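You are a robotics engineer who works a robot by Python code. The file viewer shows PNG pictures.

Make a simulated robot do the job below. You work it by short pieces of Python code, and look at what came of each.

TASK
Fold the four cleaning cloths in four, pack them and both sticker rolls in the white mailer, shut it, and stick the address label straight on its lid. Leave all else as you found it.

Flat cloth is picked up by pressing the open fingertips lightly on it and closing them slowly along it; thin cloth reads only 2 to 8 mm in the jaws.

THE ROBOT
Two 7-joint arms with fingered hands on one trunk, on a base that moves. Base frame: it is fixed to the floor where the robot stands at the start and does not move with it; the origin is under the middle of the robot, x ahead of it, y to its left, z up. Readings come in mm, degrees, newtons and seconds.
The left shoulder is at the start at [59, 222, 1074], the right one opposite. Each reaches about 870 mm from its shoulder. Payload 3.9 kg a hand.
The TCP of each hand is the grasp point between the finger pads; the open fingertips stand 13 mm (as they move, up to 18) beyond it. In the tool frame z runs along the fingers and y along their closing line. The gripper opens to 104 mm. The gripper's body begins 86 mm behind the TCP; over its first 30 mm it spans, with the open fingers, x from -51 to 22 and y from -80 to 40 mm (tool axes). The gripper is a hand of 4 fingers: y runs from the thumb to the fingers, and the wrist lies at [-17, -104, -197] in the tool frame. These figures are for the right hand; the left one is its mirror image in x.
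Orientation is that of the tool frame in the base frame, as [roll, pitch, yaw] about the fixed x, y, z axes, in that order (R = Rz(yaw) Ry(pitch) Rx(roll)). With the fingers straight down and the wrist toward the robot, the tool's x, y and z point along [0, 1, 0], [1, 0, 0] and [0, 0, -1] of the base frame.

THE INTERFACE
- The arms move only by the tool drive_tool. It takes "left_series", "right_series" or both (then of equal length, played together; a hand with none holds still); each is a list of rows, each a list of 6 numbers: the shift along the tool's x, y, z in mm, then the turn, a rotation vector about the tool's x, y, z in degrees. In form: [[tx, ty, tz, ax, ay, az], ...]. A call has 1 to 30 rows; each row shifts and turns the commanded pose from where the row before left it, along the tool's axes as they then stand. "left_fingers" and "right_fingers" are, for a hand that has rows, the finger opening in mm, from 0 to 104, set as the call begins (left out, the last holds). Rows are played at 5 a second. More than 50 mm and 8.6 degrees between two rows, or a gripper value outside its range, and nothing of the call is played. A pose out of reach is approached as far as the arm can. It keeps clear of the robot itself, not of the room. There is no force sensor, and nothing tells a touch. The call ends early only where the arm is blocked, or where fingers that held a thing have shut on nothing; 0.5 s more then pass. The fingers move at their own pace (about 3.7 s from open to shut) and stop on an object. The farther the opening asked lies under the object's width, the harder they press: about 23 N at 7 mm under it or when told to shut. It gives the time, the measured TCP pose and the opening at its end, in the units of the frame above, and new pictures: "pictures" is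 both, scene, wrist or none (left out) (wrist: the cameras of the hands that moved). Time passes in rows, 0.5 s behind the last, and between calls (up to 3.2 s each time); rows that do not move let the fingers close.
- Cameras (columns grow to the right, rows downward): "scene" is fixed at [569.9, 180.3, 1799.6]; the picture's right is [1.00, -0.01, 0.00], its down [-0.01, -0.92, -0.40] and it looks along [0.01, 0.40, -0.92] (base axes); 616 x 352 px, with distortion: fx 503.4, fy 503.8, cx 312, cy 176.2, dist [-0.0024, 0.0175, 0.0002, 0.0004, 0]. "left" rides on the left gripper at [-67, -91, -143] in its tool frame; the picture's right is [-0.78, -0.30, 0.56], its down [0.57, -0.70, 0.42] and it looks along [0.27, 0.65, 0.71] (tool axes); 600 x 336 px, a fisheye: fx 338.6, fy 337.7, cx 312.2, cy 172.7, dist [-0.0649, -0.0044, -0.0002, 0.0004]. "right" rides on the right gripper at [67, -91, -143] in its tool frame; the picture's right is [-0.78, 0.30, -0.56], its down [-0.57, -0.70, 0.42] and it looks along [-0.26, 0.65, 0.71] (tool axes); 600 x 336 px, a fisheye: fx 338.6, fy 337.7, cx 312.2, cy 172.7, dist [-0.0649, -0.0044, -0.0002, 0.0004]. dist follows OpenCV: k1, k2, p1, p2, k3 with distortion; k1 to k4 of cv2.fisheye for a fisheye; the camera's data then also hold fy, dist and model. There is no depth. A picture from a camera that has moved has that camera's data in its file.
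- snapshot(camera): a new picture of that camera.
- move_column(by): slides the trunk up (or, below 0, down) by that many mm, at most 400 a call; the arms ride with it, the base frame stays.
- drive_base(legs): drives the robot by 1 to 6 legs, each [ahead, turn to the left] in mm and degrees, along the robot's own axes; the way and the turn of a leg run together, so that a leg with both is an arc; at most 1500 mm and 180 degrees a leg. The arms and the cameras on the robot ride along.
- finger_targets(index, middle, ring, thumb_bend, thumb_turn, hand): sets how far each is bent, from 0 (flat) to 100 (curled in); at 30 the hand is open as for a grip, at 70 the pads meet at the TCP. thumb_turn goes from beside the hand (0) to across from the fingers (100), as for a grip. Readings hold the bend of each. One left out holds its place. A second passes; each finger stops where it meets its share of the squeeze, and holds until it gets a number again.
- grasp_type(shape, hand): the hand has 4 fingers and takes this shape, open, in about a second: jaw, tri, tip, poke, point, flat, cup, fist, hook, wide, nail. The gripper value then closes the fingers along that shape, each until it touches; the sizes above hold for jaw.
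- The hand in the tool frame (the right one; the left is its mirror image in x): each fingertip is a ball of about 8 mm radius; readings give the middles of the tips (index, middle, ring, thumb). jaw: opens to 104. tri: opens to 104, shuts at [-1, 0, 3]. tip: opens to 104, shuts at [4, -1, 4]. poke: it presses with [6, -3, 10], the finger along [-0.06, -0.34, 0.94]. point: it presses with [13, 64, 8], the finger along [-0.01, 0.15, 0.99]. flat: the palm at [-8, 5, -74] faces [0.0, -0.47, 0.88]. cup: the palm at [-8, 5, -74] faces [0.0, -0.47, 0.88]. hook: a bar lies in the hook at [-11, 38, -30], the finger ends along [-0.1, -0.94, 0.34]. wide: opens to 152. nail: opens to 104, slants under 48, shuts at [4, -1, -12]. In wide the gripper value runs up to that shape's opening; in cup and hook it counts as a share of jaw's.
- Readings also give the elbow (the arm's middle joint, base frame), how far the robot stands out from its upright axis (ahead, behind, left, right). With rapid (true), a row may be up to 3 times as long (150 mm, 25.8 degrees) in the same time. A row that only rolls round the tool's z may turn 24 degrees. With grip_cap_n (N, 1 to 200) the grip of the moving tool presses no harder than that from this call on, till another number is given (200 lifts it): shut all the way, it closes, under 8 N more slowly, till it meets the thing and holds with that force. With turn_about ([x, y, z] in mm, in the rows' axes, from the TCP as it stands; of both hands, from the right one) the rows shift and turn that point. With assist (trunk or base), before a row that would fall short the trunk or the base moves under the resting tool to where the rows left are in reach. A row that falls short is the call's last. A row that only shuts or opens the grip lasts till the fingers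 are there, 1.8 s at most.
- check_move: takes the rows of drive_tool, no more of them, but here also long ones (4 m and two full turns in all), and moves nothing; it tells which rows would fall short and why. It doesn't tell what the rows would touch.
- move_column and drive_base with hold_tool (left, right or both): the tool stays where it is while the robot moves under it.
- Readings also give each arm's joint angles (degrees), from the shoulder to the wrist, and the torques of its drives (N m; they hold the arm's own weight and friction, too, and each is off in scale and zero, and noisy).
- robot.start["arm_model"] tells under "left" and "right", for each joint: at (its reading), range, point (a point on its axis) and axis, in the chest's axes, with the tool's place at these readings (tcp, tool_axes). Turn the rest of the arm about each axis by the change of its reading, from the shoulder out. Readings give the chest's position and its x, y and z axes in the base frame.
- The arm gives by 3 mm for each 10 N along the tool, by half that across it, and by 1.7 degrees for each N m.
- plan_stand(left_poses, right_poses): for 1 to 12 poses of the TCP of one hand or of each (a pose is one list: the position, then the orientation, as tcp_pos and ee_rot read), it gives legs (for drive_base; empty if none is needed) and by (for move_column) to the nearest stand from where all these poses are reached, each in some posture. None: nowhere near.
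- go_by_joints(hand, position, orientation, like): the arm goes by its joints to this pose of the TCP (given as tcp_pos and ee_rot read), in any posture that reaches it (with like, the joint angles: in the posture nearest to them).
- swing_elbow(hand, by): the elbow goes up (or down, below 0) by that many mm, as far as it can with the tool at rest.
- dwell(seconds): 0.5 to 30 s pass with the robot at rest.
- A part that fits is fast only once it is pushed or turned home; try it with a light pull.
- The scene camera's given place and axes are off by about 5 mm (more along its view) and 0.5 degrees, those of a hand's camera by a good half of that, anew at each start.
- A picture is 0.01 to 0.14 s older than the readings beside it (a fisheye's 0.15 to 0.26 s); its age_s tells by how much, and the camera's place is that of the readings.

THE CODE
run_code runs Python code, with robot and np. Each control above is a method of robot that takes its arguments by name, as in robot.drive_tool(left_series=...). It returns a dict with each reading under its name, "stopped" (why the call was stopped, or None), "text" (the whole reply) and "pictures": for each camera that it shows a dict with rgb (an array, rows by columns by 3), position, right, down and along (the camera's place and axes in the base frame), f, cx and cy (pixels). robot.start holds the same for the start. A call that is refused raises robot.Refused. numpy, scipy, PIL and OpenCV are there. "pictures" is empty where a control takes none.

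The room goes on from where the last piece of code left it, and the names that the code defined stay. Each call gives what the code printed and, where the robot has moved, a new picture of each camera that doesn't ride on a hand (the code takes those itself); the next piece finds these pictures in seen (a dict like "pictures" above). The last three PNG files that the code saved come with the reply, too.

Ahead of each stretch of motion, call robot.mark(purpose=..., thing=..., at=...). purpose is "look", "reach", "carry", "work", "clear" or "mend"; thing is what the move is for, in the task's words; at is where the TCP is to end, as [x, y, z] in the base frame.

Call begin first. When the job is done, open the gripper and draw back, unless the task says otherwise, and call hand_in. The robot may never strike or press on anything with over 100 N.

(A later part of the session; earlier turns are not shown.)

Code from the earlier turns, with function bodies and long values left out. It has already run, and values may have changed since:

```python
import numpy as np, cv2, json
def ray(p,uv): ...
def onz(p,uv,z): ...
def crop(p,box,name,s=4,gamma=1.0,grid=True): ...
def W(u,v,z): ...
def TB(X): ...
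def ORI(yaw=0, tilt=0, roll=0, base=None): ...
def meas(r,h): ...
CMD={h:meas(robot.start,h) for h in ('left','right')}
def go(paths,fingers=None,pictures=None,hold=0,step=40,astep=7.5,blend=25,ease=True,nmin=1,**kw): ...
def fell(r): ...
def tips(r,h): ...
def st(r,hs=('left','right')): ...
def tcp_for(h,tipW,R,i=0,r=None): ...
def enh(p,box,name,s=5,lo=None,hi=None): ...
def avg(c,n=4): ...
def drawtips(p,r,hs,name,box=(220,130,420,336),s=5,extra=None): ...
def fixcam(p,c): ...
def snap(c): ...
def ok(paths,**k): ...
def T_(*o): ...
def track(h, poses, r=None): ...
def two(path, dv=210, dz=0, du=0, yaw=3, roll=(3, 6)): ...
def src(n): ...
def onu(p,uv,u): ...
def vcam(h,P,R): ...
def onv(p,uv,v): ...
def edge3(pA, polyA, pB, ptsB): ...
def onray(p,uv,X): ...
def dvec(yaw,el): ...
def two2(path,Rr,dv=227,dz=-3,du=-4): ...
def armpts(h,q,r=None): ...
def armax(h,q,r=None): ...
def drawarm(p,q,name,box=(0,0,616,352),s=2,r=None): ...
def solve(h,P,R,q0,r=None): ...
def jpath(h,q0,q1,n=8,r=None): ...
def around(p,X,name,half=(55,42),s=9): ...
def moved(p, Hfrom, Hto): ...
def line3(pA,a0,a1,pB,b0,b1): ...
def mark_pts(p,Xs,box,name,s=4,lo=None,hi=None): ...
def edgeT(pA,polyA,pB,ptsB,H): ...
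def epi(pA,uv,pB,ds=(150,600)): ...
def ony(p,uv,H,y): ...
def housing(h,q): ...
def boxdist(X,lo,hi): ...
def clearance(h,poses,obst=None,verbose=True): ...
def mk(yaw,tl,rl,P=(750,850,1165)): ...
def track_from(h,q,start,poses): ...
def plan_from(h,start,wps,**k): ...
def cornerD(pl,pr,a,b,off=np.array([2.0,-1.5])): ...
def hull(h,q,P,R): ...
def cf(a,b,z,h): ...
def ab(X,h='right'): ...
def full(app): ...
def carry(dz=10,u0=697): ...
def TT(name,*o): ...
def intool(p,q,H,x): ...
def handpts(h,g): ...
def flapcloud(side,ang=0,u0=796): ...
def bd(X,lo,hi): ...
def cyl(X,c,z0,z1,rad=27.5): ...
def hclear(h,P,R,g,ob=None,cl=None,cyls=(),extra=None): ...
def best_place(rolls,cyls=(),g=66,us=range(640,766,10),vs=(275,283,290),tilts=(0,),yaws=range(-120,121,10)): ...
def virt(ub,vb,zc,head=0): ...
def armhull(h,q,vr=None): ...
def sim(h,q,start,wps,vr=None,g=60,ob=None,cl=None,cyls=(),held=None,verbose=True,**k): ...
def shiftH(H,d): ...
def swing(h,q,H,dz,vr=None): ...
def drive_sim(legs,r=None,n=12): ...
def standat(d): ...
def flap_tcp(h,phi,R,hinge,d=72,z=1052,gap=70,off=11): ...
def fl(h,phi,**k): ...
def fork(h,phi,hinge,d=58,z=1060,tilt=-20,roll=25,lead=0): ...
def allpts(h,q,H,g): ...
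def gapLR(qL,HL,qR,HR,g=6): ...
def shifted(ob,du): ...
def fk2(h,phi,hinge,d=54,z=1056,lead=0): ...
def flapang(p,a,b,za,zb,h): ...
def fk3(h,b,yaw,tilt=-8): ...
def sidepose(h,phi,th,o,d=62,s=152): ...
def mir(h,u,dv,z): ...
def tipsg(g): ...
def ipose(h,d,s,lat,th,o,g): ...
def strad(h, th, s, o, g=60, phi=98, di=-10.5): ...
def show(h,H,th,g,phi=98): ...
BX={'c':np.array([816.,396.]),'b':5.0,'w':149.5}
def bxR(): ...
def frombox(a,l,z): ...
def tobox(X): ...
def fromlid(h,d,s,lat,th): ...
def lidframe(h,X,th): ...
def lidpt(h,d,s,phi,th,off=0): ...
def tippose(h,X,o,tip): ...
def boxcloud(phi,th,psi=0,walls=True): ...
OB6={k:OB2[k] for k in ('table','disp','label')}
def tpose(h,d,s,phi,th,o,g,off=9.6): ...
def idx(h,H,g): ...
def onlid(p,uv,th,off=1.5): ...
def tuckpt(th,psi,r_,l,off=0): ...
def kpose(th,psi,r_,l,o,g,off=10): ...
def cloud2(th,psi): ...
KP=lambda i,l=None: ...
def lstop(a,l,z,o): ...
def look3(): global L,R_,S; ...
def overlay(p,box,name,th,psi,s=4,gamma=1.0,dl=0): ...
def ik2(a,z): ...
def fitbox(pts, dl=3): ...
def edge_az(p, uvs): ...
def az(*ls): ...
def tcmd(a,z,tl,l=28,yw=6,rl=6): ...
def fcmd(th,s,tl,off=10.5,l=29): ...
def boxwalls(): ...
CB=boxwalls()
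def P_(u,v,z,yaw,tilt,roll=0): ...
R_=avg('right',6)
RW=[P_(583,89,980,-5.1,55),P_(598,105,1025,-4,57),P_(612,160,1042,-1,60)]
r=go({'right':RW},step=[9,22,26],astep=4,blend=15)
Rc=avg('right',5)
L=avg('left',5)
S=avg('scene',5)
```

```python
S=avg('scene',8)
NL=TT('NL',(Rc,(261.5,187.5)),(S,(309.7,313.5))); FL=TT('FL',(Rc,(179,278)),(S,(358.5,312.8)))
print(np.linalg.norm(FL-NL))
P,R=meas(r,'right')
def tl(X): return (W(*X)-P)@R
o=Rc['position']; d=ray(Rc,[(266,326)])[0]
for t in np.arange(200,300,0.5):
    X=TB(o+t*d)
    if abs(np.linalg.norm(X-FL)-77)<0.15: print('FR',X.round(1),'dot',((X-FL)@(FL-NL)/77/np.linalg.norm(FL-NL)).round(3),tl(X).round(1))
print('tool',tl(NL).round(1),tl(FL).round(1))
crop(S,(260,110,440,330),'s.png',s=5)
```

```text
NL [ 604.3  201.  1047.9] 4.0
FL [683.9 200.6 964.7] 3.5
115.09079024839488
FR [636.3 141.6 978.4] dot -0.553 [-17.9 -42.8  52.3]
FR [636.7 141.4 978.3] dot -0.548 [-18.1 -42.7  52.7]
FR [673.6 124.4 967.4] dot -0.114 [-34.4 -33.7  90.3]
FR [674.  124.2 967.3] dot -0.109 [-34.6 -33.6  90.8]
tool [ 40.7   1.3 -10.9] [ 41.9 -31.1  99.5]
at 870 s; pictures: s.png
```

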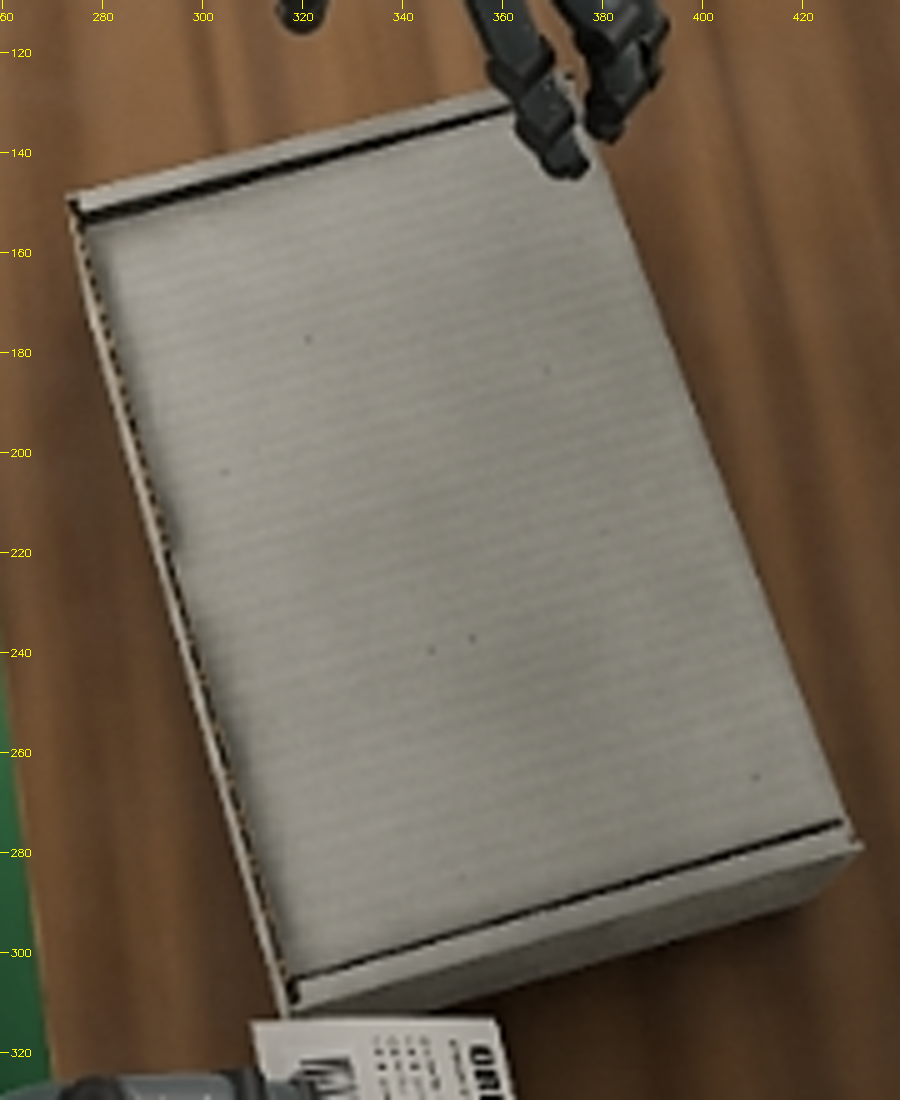

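```python
BX['c'],BX['b']=fitbox([((-202.5,159.5),(272.7,148.5)),((-202.5,-159.5),(316.8,311)),((2.5,-159.5),(431.7,278.8)),((2.5,159.5),(373.5,124))],dl=5)
CB=boxwalls()
def BP(a,l,z,yaw,tilt,roll=0): return (W(*frombox(a,l,z)),ORI(BX['b']+yaw,tilt,roll))
RW=[BP(-150,-130,1038,-2,65),BP(-120,-3,1025,0,68),BP(-120,-3,1001,0,68)]
qr,Hr,_=sim('right',r['right_joint angles'],CMD['right'],RW,g=0,ob=OB6,cl=CB)
lay=[BP(-121,-3,987,0,68),BP(-134,-3,963,0,60),BP(-139,-3,947,0,50)]
qr2,Hr2,_=sim('right',qr,Hr,lay,g=0,ob=OB6,cl=CB)
for o in [(-30,10,-25),(-40,10,-30),(-20,10,-35),(-50,15,-25)]:
    LW=[BP(-45,85,995,*o)]
    ql,Hl,_=sim('left',r['left_joint angles'],CMD['left'],LW,g=0,ob=OB6,cl=CB,verbose=False); g1=gapLR(ql,Hl,qr,Hr,0)
    ql,Hl,_=sim('left',ql,Hl,[BP(-52,5,965,*o),BP(-58,0,935,*o)],g=0,ob=OB6,cl=CB); print(o,g1,gapLR(ql,Hl,qr2,Hr2,0),[round(float((Hl[1]@np.array(x))[2]),1) for x in ([-7,8,4],[11,8,4],[30,8,0],[0,-9,3])])
```

```text
fit [804.9 403.6] 6.16 [[-0.4, 0.3], [-1.0, 0.0], [1.3, -0.2], [0.1, -0.1]]
right 12 rows; err 0.0 q [  17.   10.  -60.   57. -109.  -62.  139.] elbow [ 291.   99. 1140.] |J6|min 54.0 {}
right 5 rows; err 0.0 q [ 11.  10. -56.  64. -98. -48. 127.] elbow [ 258.   95. 1131.] |J6|min 48.0 {'box': (4, 4, 17)}
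left 6 rows; err 0.0 q [ 23.  27. -37.  78.  56. -32.   5.] elbow [ 352.  666. 1177.] |J6|min 32.0 {'box': (-9, 5, 14)}
(-30, 10, -25) (80, 4, 4) (34, 16, 4) [0.7, -6.8, -11.1, -4.2]
left 6 rows; err 0.0 q [ 30.  27. -35.  67.  84. -41. -22.] elbow [ 386.  660. 1197.] |J6|min 41.0 {'box': (-8, 5, 14)}
(-40, 10, -30) (78, 4, 4) (41, 17, 4) [1.4, -7.4, -13.4, -4.1]
left 6 rows; err 0.0 q [ 19.  25. -34.  78.  58. -28.  10.] elbow [ 336.  663. 1167.] |J6|min 28.0 {'box': (-7, 5, 14)}
(-20, 10, -35) (82, 4, 4) (30, 16, 4) [2.1, -8.1, -15.6, -4.0]
left 6 rows; err 0.0 q [ 32.  26. -33.  63.  91. -45. -39.] elbow [ 395.  653. 1201.] |J6|min 45.0 {'box': (-9, 5, 14)}
(-50, 15, -25) (77, 4, 4) (45, 17, 4) [1.4, -5.9, -10.2, -5.0]
at 870 s; pictures: none, as the robot has not moved
```

```python
o=(-68,6,-2)
LW=[BP(-60,115,1008,-56,12,-6),BP(-54,98,998,-64,8,-3),BP(-52,88,992,*o)]
ql,Hl,_=sim('left',r['left_joint angles'],CMD['left'],LW,g=0,ob=OB6,cl=CB); print(gapLR(ql,Hl,qr,Hr,0))
ql2,Hl2,_=sim('left',ql,Hl,[BP(-56,5,965,*o),BP(-58,0,933,*o)],g=0,ob=OB6,cl=CB); print(gapLR(ql2,Hl2,qr2,Hr2,0))
print(ok({'right':RW,'left':LW}))
robot.mark(purpose='carry',thing='address label',at=RW[-1][0].tolist())
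r=go({'right':RW,'left':LW},fingers={'left':4},step=[24,22,10],astep=4,blend=20); st(r)
def lookL():
    global S,L,R_
    S=avg('scene',8); L=avg('left',4); R_=avg('right',4)
    crop(S,(260,110,440,330),'s.png',s=5); crop(L,(300,0,600,336),'l.png',s=3); crop(R_,(100,120,400,336),'r.png',s=4,gamma=0.8)
lookL()
```

```text
left 4 rows; err 0.0 q [ 31.  42. -38.  85.  78. -51. -37.] elbow [ 382.  727. 1237.] |J6|min 42.0 {}
(65, 2, 4)
left 6 rows; err 0.0 q [ 35.  29. -45.  73.  70. -44. -34.] elbow [ 405.  661. 1213.] |J6|min 44.0 {'box': (-3, 5, 14)}
(47, 17, 4)
ok
right uvz [ 687.4  383.  1000.7] err [ 0.9  0.2 -0.3] aerr [-0.1  0.1 -0.1] gap 1.8 q [  18.   10.  -60.   57. -109.  -62.  139.]
left uvz [744.4 480.7 992.8] err [0.1 0.2 0.8] aerr [-0.2  0.  -0.2] gap 3.4 q [ 31.  42. -37.  85.  78. -52. -37.]
t 873.7
left err [0.1 0.2 0.8] tipz [990.4 990.4 992.  987.9] gap 3.4 tq [14.09, 6.16, 7.39, 5.94, -0.33, 0.57, 0.09] bend [69.0, 68.0, 68.0, 69.0, 100.0]
right err [ 0.9  0.2 -0.3] tipz [1006.9 1006.5 1005.4  996.6] gap 1.8 tq [7.78, -3.02, 3.25, 6.8, -0.11, -0.84, -0.02] bend [71.0, 70.0, 71.0, 73.0, 100.0]
at 874 s; pictures: scene, s.png, l.png, r.png
```

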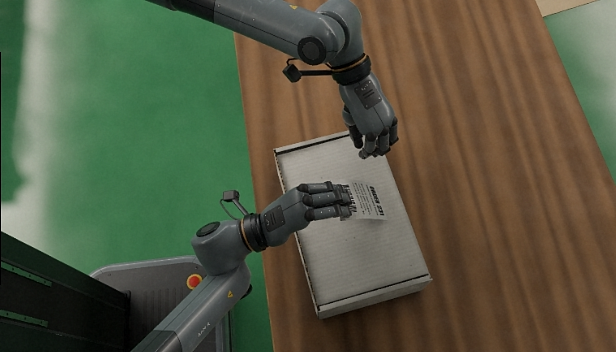

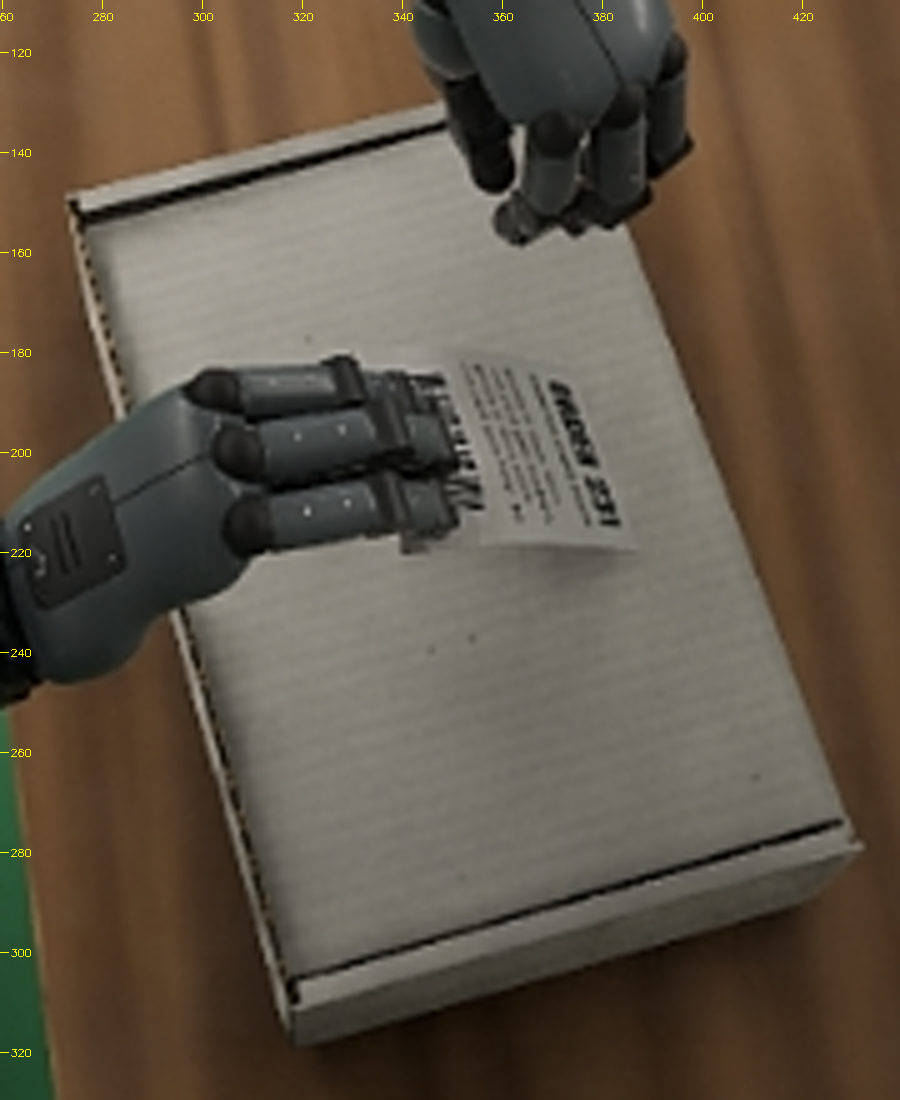

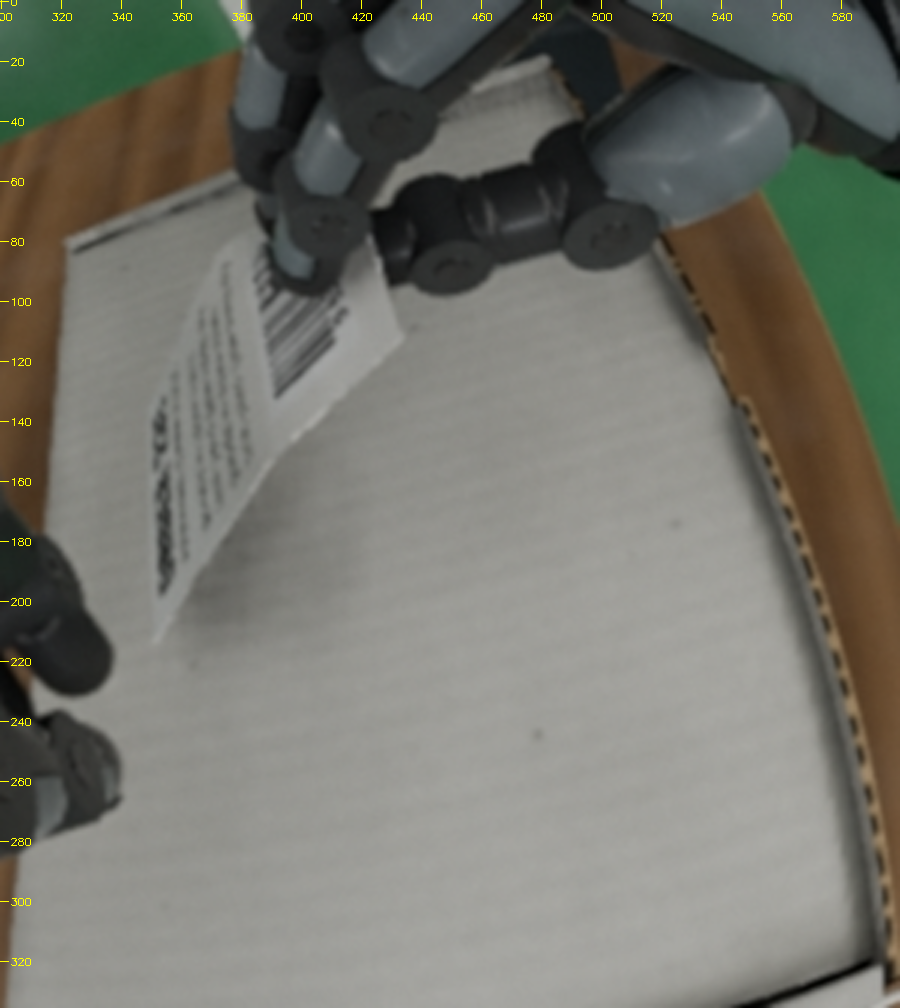

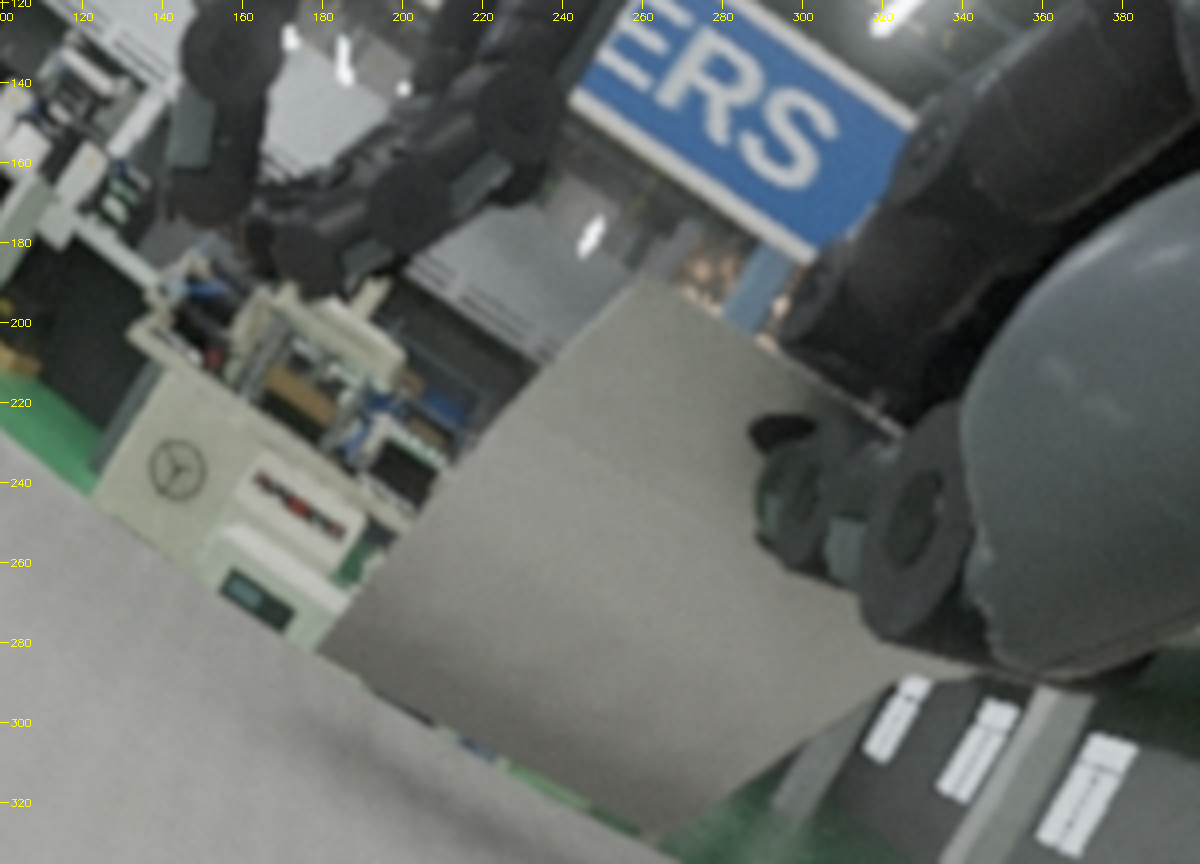

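```python
crop(S,(330,170,400,230),'s.png',s=14,gamma=1.6)
FL=TT('FL',(R_,(178.5,282)),(S,(375,184.7)),(L,(350.5,215))); FR=TT('FR',(R_,(264,330)),(S,(387,219.5)))
FL2=TT('FL RS',(R_,(178.5,282)),(S,(375,184.7)))
NL=TT('NL',(R_,(261.5,187.5)),(L,(434.5,112)))
print(tobox([FL,FL2,FR,NL]).round(1),np.linalg.norm(FL2-FR))
d=tobox(FL2)-tobox(FR); print('skew',np.degrees(np.arctan2(-d[0],d[1])))
print('scene only',tobox(TB(onz(S,[(375,184.7)],FL2[2]))).round(1),tobox(TB(onz(S,[(387,219.5)],FR[2]))).round(1))
```

```text
FL [764.3 431.4 929.5] 4.0
FR [770.1 357.4 931.9] 4.1
FL RS [764.6 430.2 931. ] 2.2
NL [ 672.2  421.2 1003.6] 4.1
[[ -37.5   36.9  929.5]
 [ -37.3   35.7  931. ]
 [ -39.6  -37.2  931.9]
 [-130.1   36.7 1003.6]] 73.02526959895457
skew -1.8371185580621077
scene only [[-36.7  37.9 931. ]] [[-37.4 -33.1 931.9]]
at 874 s; pictures: s.png
```

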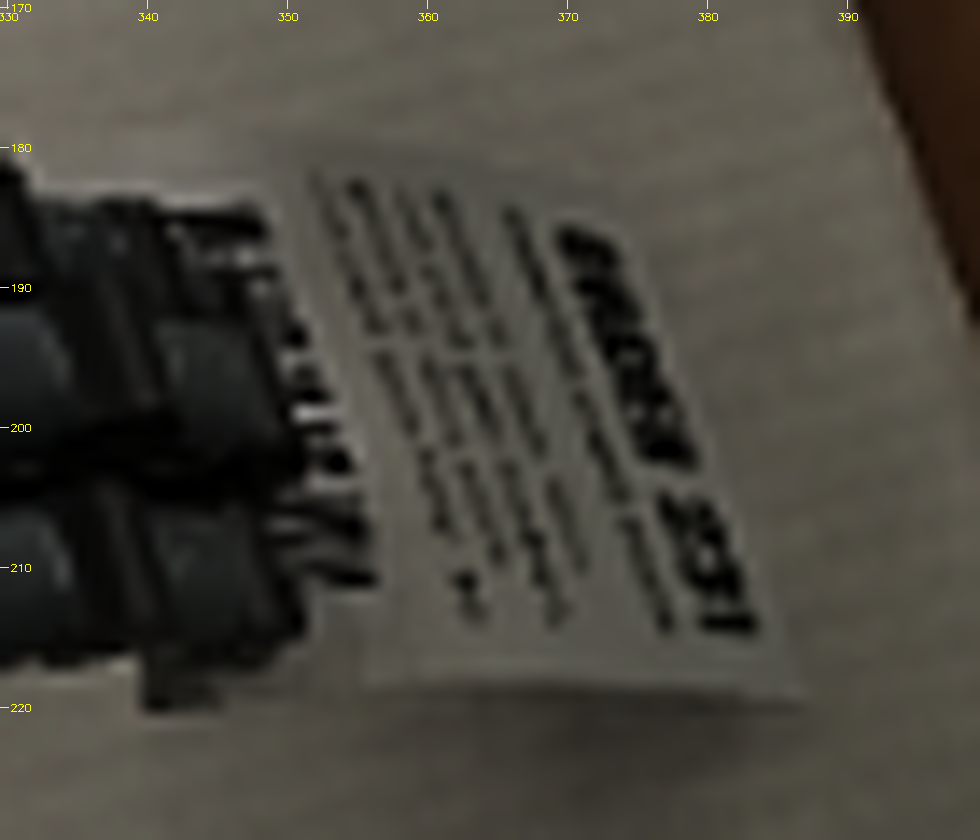

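```python
lay=[BP(-123.3,-2.5,994,0.3,68),BP(-133,-2.5,980,0.3,62),BP(-139,-2.5,964,0.3,55),BP(-140,-2.5,949,0.3,48)]
qr2,Hr2,_=sim('right',r['right_joint angles'],CMD['right'],lay,g=0,ob=OB6,cl=CB)
print(ok({'right':lay}))
robot.mark(purpose='carry',thing='address label',at=lay[-1][0].tolist())
r=go({'right':lay},step=7,astep=3,blend=5); st(r); lookL()
```

```text
right 5 rows; err 0.0 q [ 10.  11. -56.  66. -95. -46. 123.] elbow [ 255.   93. 1130.] |J6|min 46.0 {'box': (7, 4, 17)}
ok
right uvz [667.6 380.7 948.2] err [ 1.1 -0.5 -0.8] aerr [0.1 0.1 0.2] gap 1.9 q [ 10.  11. -55.  66. -96. -45. 123.]
t 876.1
left err [0.1 0.3 0.9] tipz [990.5 990.5 992.1 988. ] gap 3.4 tq [14.43, 6.08, 7.37, 5.74, -0.28, 0.64, 0.02] bend [69.0, 68.0, 68.0, 69.0, 100.0]
right err [ 1.1 -0.5 -0.8] tipz [952.3 951.6 952.3 944.6] gap 1.9 tq [7.15, -4.53, 2.23, 7.47, -0.46, -0.66, 0.02] bend [71.0, 70.0, 71.0, 73.0, 100.0]
at 876 s; pictures: scene, s.png, l.png, r.png
```

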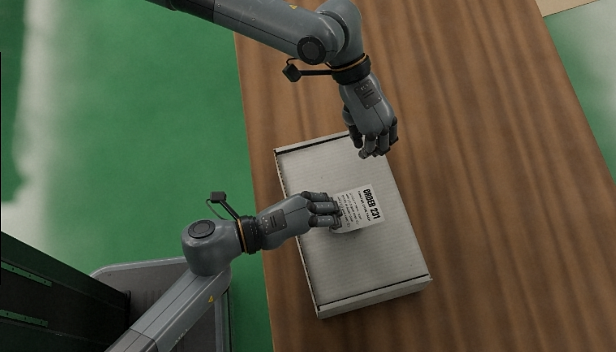

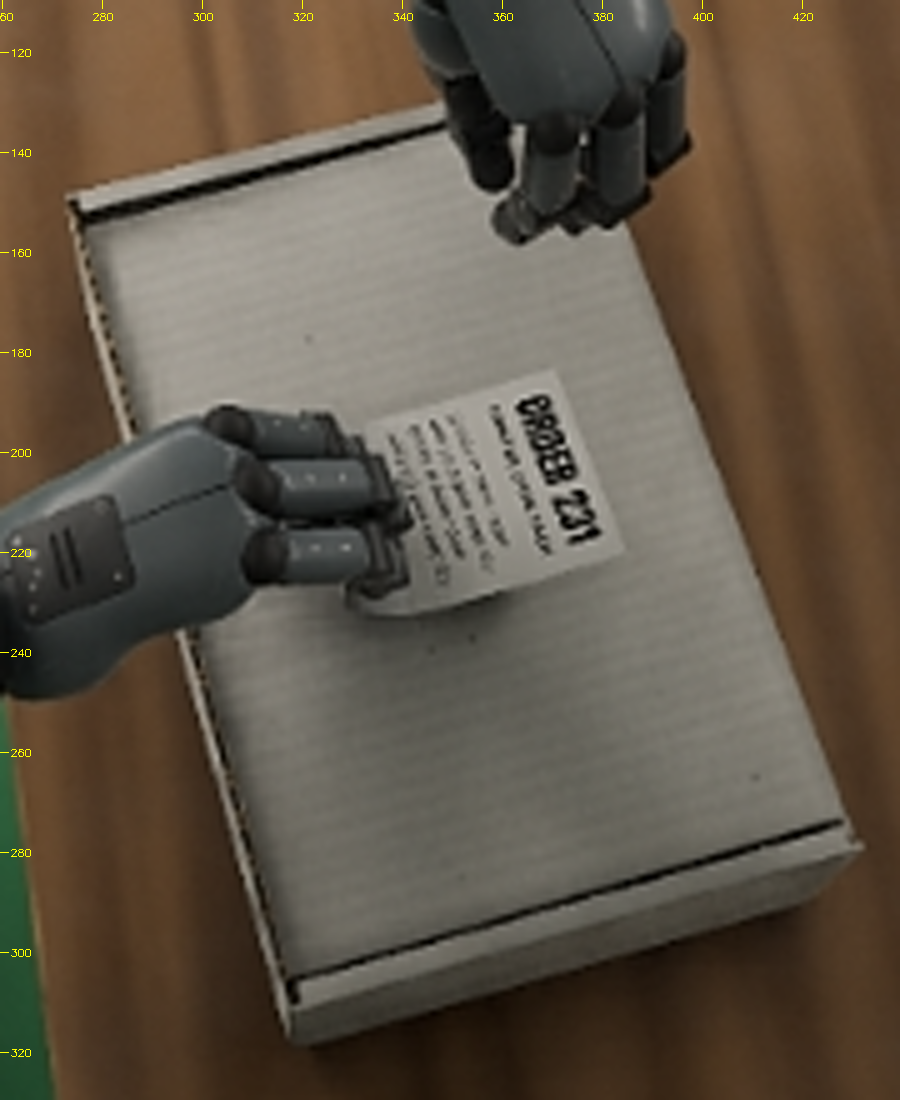

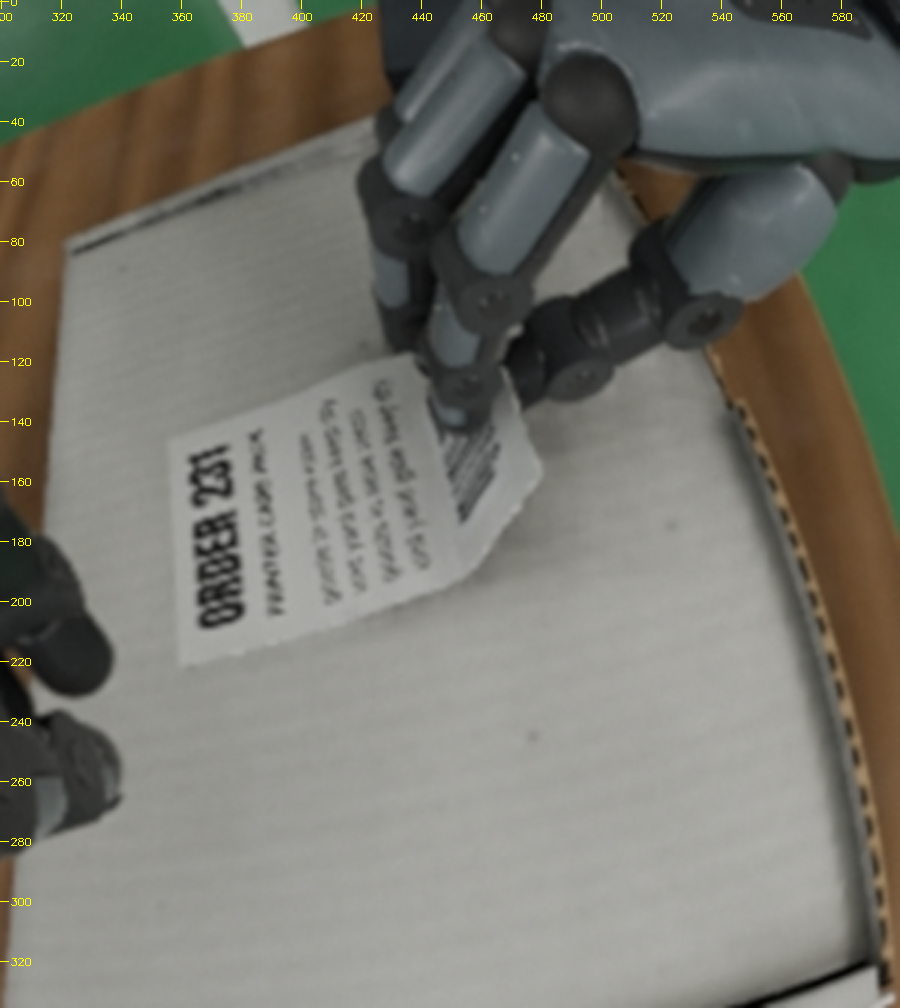

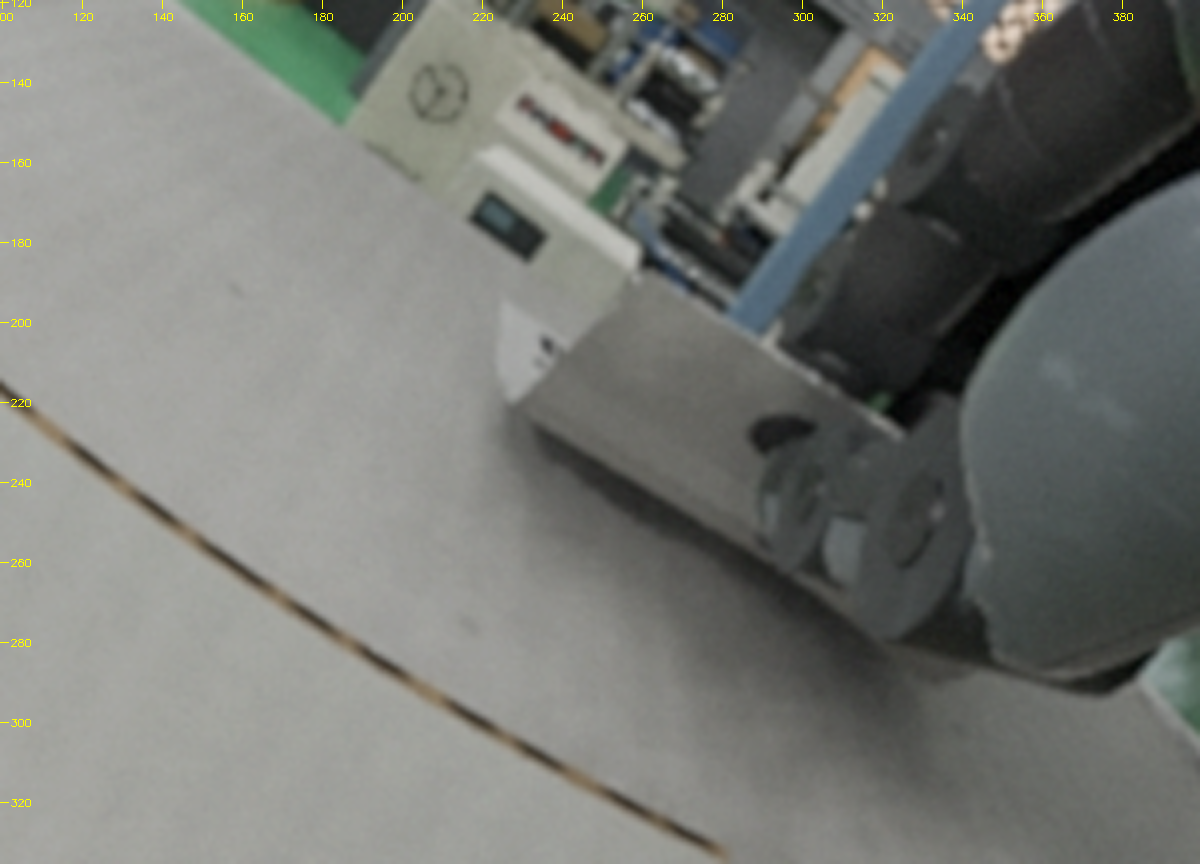

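```python
def skew(p,a,b,z=924):
    A,B=tobox(TB(onz(p,[a,b],z))); d=A-B; an=np.degrees(np.arctan2(d[1],d[0])); print(A.round(1),B.round(1),'angle',round((an+45)%90-45,1),'len',np.hypot(*d[:2]).round(1))
skew(S,(370.3,183.3),(384.7,219.3)); skew(S,(370.3,183.3),(352,188.3)); skew(S,(384.7,219.3),(367,225))
print('L cam'); skew(L,(359,221.5),(355.5,146.5),921); skew(L,(359,221.5),(410,208),921); skew(L,(322,81),(315,180),923); 
crop(S,(330,170,400,240),'s.png',s=14,gamma=1.6)
```

```text
[-42.7  45.5 924. ] [-39.5 -29.4 924. ] angle 2.4 len 75.0
[-42.7  45.5 924. ] [-78.9  45.  924. ] angle 0.9 len 36.3
[-39.5 -29.4 924. ] [-74.  -31.2 924. ] angle 2.9 len 34.6
L cam
[-41.9  42.3 921. ] [-38.7 -34.9 921. ] angle 2.4 len 77.2
[-41.9  42.3 921. ] [-84.2  41.8 921. ] angle 0.7 len 42.3
[   4.  -154.5  923. ] [  2.1  -9.8 923. ] angle 0.8 len 144.7
at 876 s; pictures: s.png
```

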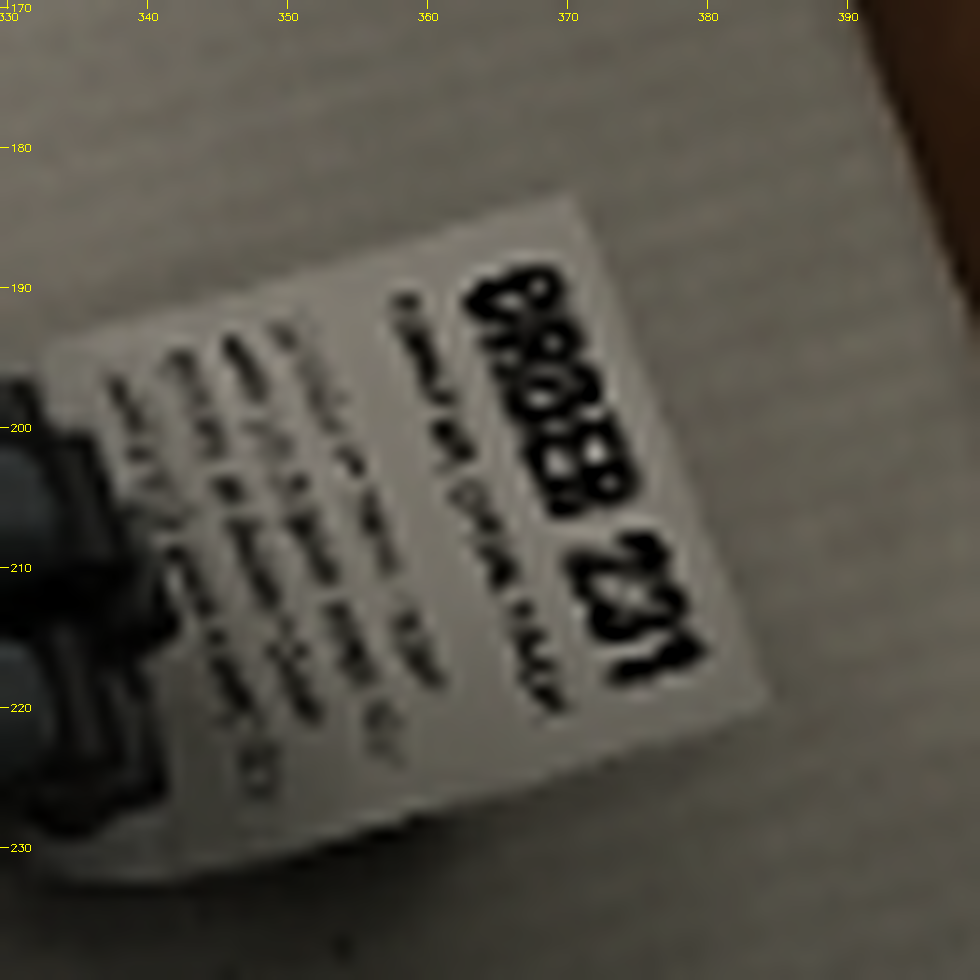

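```python
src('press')
RW=[BP(-140,-1,949,-0.6,48),BP(-140,0.6,949,-1.5,48),BP(-140,0.6,949,-1.5,48)]
o=(-70,3,-1)
LW=[BP(-64,25,975,-69,4,-1),BP(-68,4,950,*o),BP(-68,3,937,*o)]
ql,Hl,_=sim('left',r['left_joint angles'],CMD['left'],LW,g=4,ob=OB6,cl=CB); print(gapLR(ql,Hl,np.array(r['right_joint angles']),RW[-1],0))
print(ok({'right':RW,'left':LW}))
robot.mark(purpose='work',thing='address label',at=LW[-1][0].tolist())
r=go({'right':RW,'left':LW},step=[22,14,7],astep=4,blend=10); st(r); lookL()
```

```text
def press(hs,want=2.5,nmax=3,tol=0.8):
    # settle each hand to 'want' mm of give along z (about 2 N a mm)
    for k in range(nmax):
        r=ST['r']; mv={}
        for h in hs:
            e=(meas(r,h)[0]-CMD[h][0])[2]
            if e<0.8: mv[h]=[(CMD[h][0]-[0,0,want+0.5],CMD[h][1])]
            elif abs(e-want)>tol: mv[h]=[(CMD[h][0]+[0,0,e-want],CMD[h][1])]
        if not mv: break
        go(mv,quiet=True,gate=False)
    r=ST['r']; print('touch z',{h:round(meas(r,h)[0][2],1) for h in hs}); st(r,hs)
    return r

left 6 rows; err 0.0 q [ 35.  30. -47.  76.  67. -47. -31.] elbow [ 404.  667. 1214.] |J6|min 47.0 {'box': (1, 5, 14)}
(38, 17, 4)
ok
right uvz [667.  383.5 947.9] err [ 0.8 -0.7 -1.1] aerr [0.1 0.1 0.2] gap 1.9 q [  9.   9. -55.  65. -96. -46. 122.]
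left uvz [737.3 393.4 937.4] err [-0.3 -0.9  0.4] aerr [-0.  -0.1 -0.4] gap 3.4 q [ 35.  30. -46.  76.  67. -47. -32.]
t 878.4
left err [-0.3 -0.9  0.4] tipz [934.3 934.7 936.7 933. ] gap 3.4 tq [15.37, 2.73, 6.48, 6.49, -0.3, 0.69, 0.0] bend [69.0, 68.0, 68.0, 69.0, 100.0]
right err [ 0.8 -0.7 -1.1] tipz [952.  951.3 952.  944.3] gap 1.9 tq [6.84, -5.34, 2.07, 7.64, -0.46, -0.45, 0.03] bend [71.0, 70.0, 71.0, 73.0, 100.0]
at 878 s; pictures: scene, s.png, l.png, r.png
```

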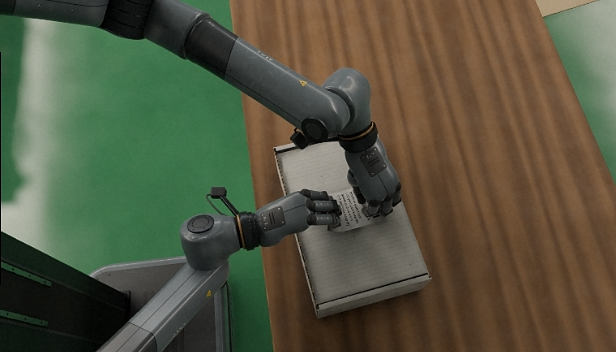

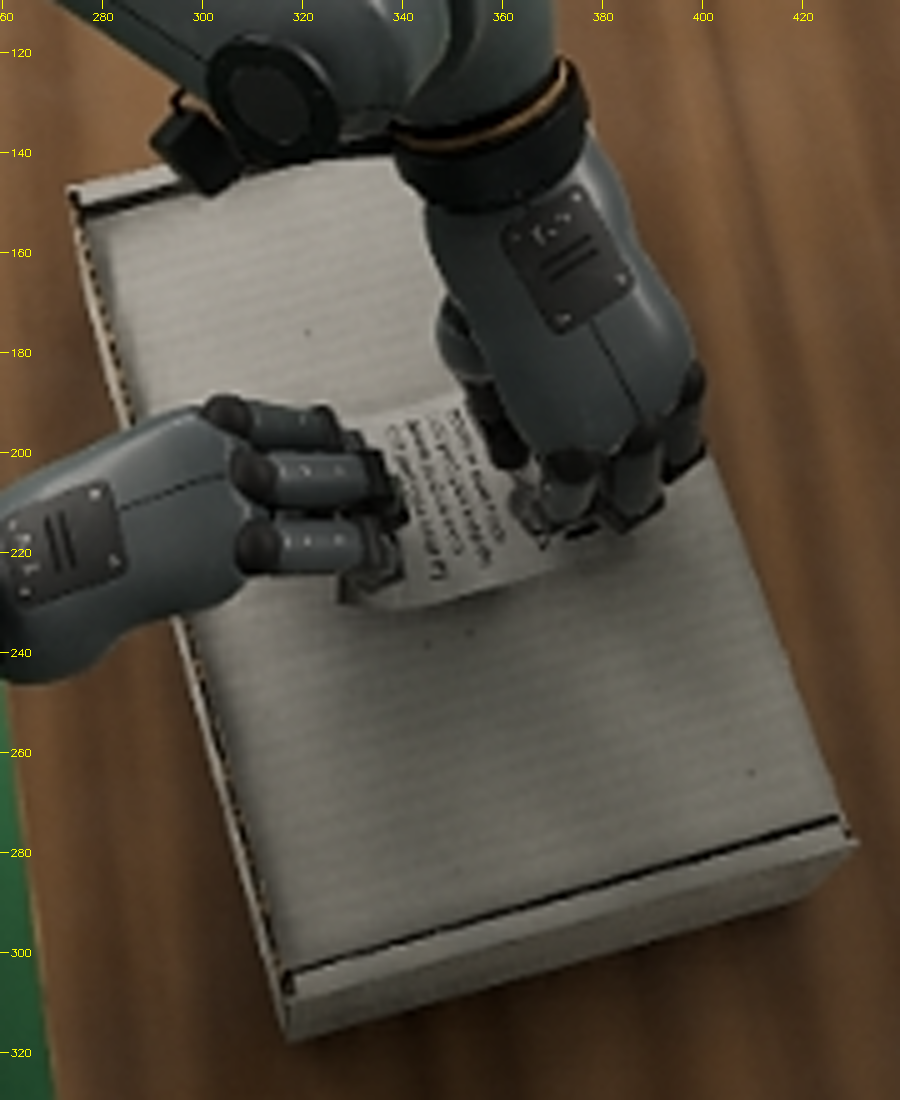

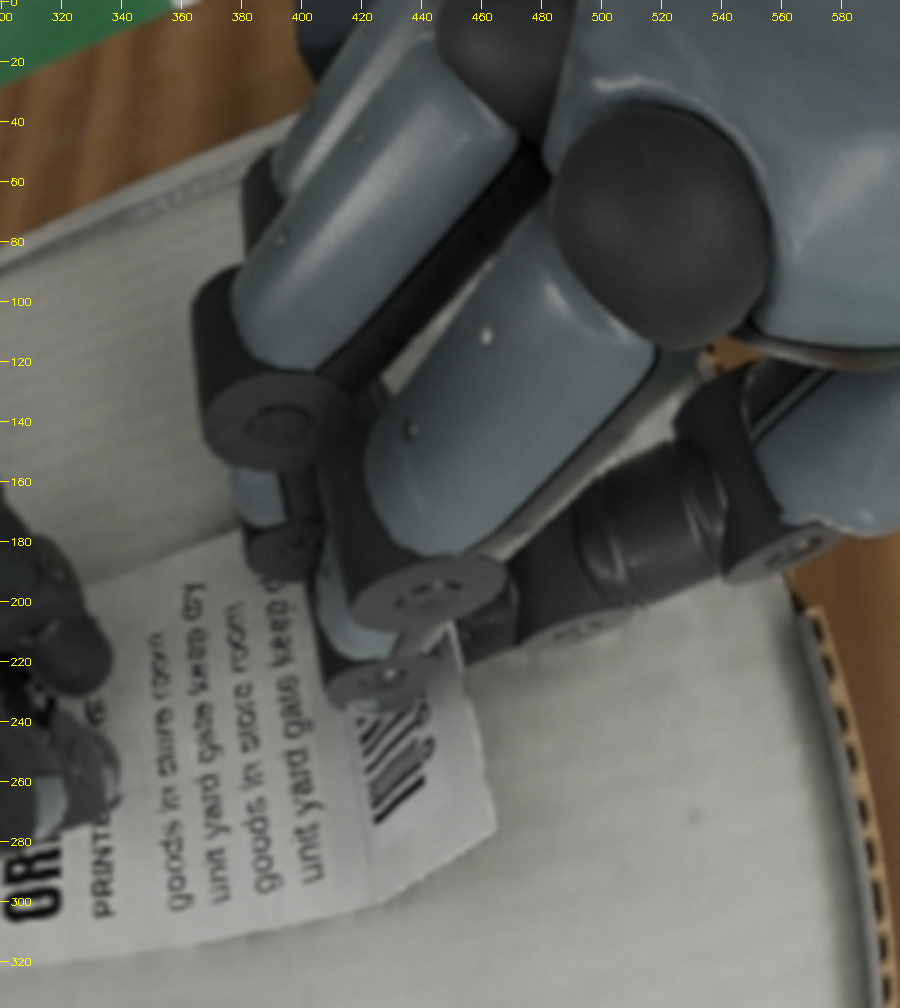

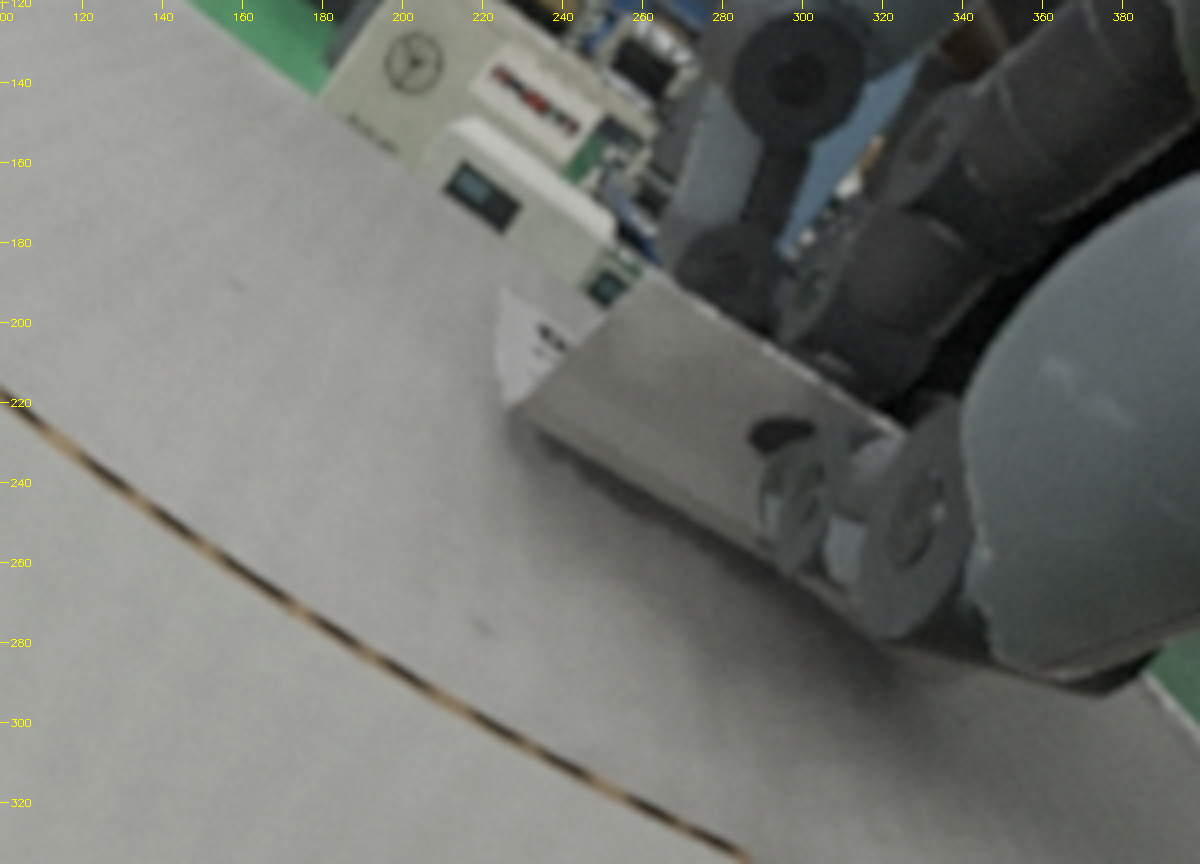

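```python
robot.mark(purpose='work',thing='address label',at=BP(-68,3,931,*o)[0].tolist())
r=go({'left':[BP(-68,3,931,*o)],'right':[BP(-140,0.6,950.5,-1.5,48)]},fingers={'right':12},step=3,hold=2); st(r)
RW=[BP(-158,1,956,-1.5,47),BP(-174,1,962,-1.5,44)]
sim('right',r['right_joint angles'],CMD['right'],RW,g=12,ob=OB6,cl=CB,step=5)
robot.mark(purpose='clear',thing='address label',at=RW[-1][0].tolist())
r=go({'right':RW},step=8,astep=3,blend=5); st(r); lookL()
```

```text
left uvz [737.5 394.7 934.2] err [0.  0.4 3.2] aerr [-0.  -0.2 -0.2] gap 3.5 q [ 35.  30. -46.  75.  67. -47. -32.]
right uvz [666.6 384.1 950.1] err [ 0.4 -0.2 -0.4] aerr [0.1 0.  0.1] gap 11.6 q [  9.   9. -55.  66. -96. -46. 122.]
t 879.6
left err [0.  0.4 3.2] tipz [931.1 931.5 933.6 929.8] gap 3.5 tq [14.01, 2.58, 5.15, 5.44, -0.39, 0.43, 0.05] bend [69.0, 68.0, 68.0, 69.0, 100.0]
right err [ 0.4 -0.2 -0.4] tipz [955.7 957.2 956.8 942.2] gap 11.6 tq [6.23, -4.38, 2.05, 7.91, -0.46, -0.41, 0.02] bend [69.0, 68.0, 70.0, 66.0, 100.0]
right 9 rows; err 0.0 q [  2.  10. -54.  76. -91. -44. 111.] elbow [ 211.   94. 1123.] |J6|min 44.0 {'box': (6, 0, 17)}
right uvz [632.8 380.8 961.1] err [ 0.5 -0.2 -0.9] aerr [ 0.  -0.3  0.1] gap 10.7 q [  2.  11. -54.  76. -91. -44. 112.]
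t 882.0
left err [-0.8 -0.5  3.4] tipz [931.3 931.7 933.7 931.3] gap 2.2 tq [12.83, 3.62, 5.0, 4.74, -0.66, 0.4, -0.06] bend [69.0, 68.0, 68.0, 69.0, 100.0]
right err [ 0.5 -0.2 -0.9] tipz [967.4 967.8 970.3 949.1] gap 10.7 tq [5.23, -4.13, 1.72, 8.09, -0.55, -0.41, -0.02] bend [66.0, 66.0, 66.0, 66.0, 100.0]
at 882 s; pictures: scene, s.png, l.png, r.png
```

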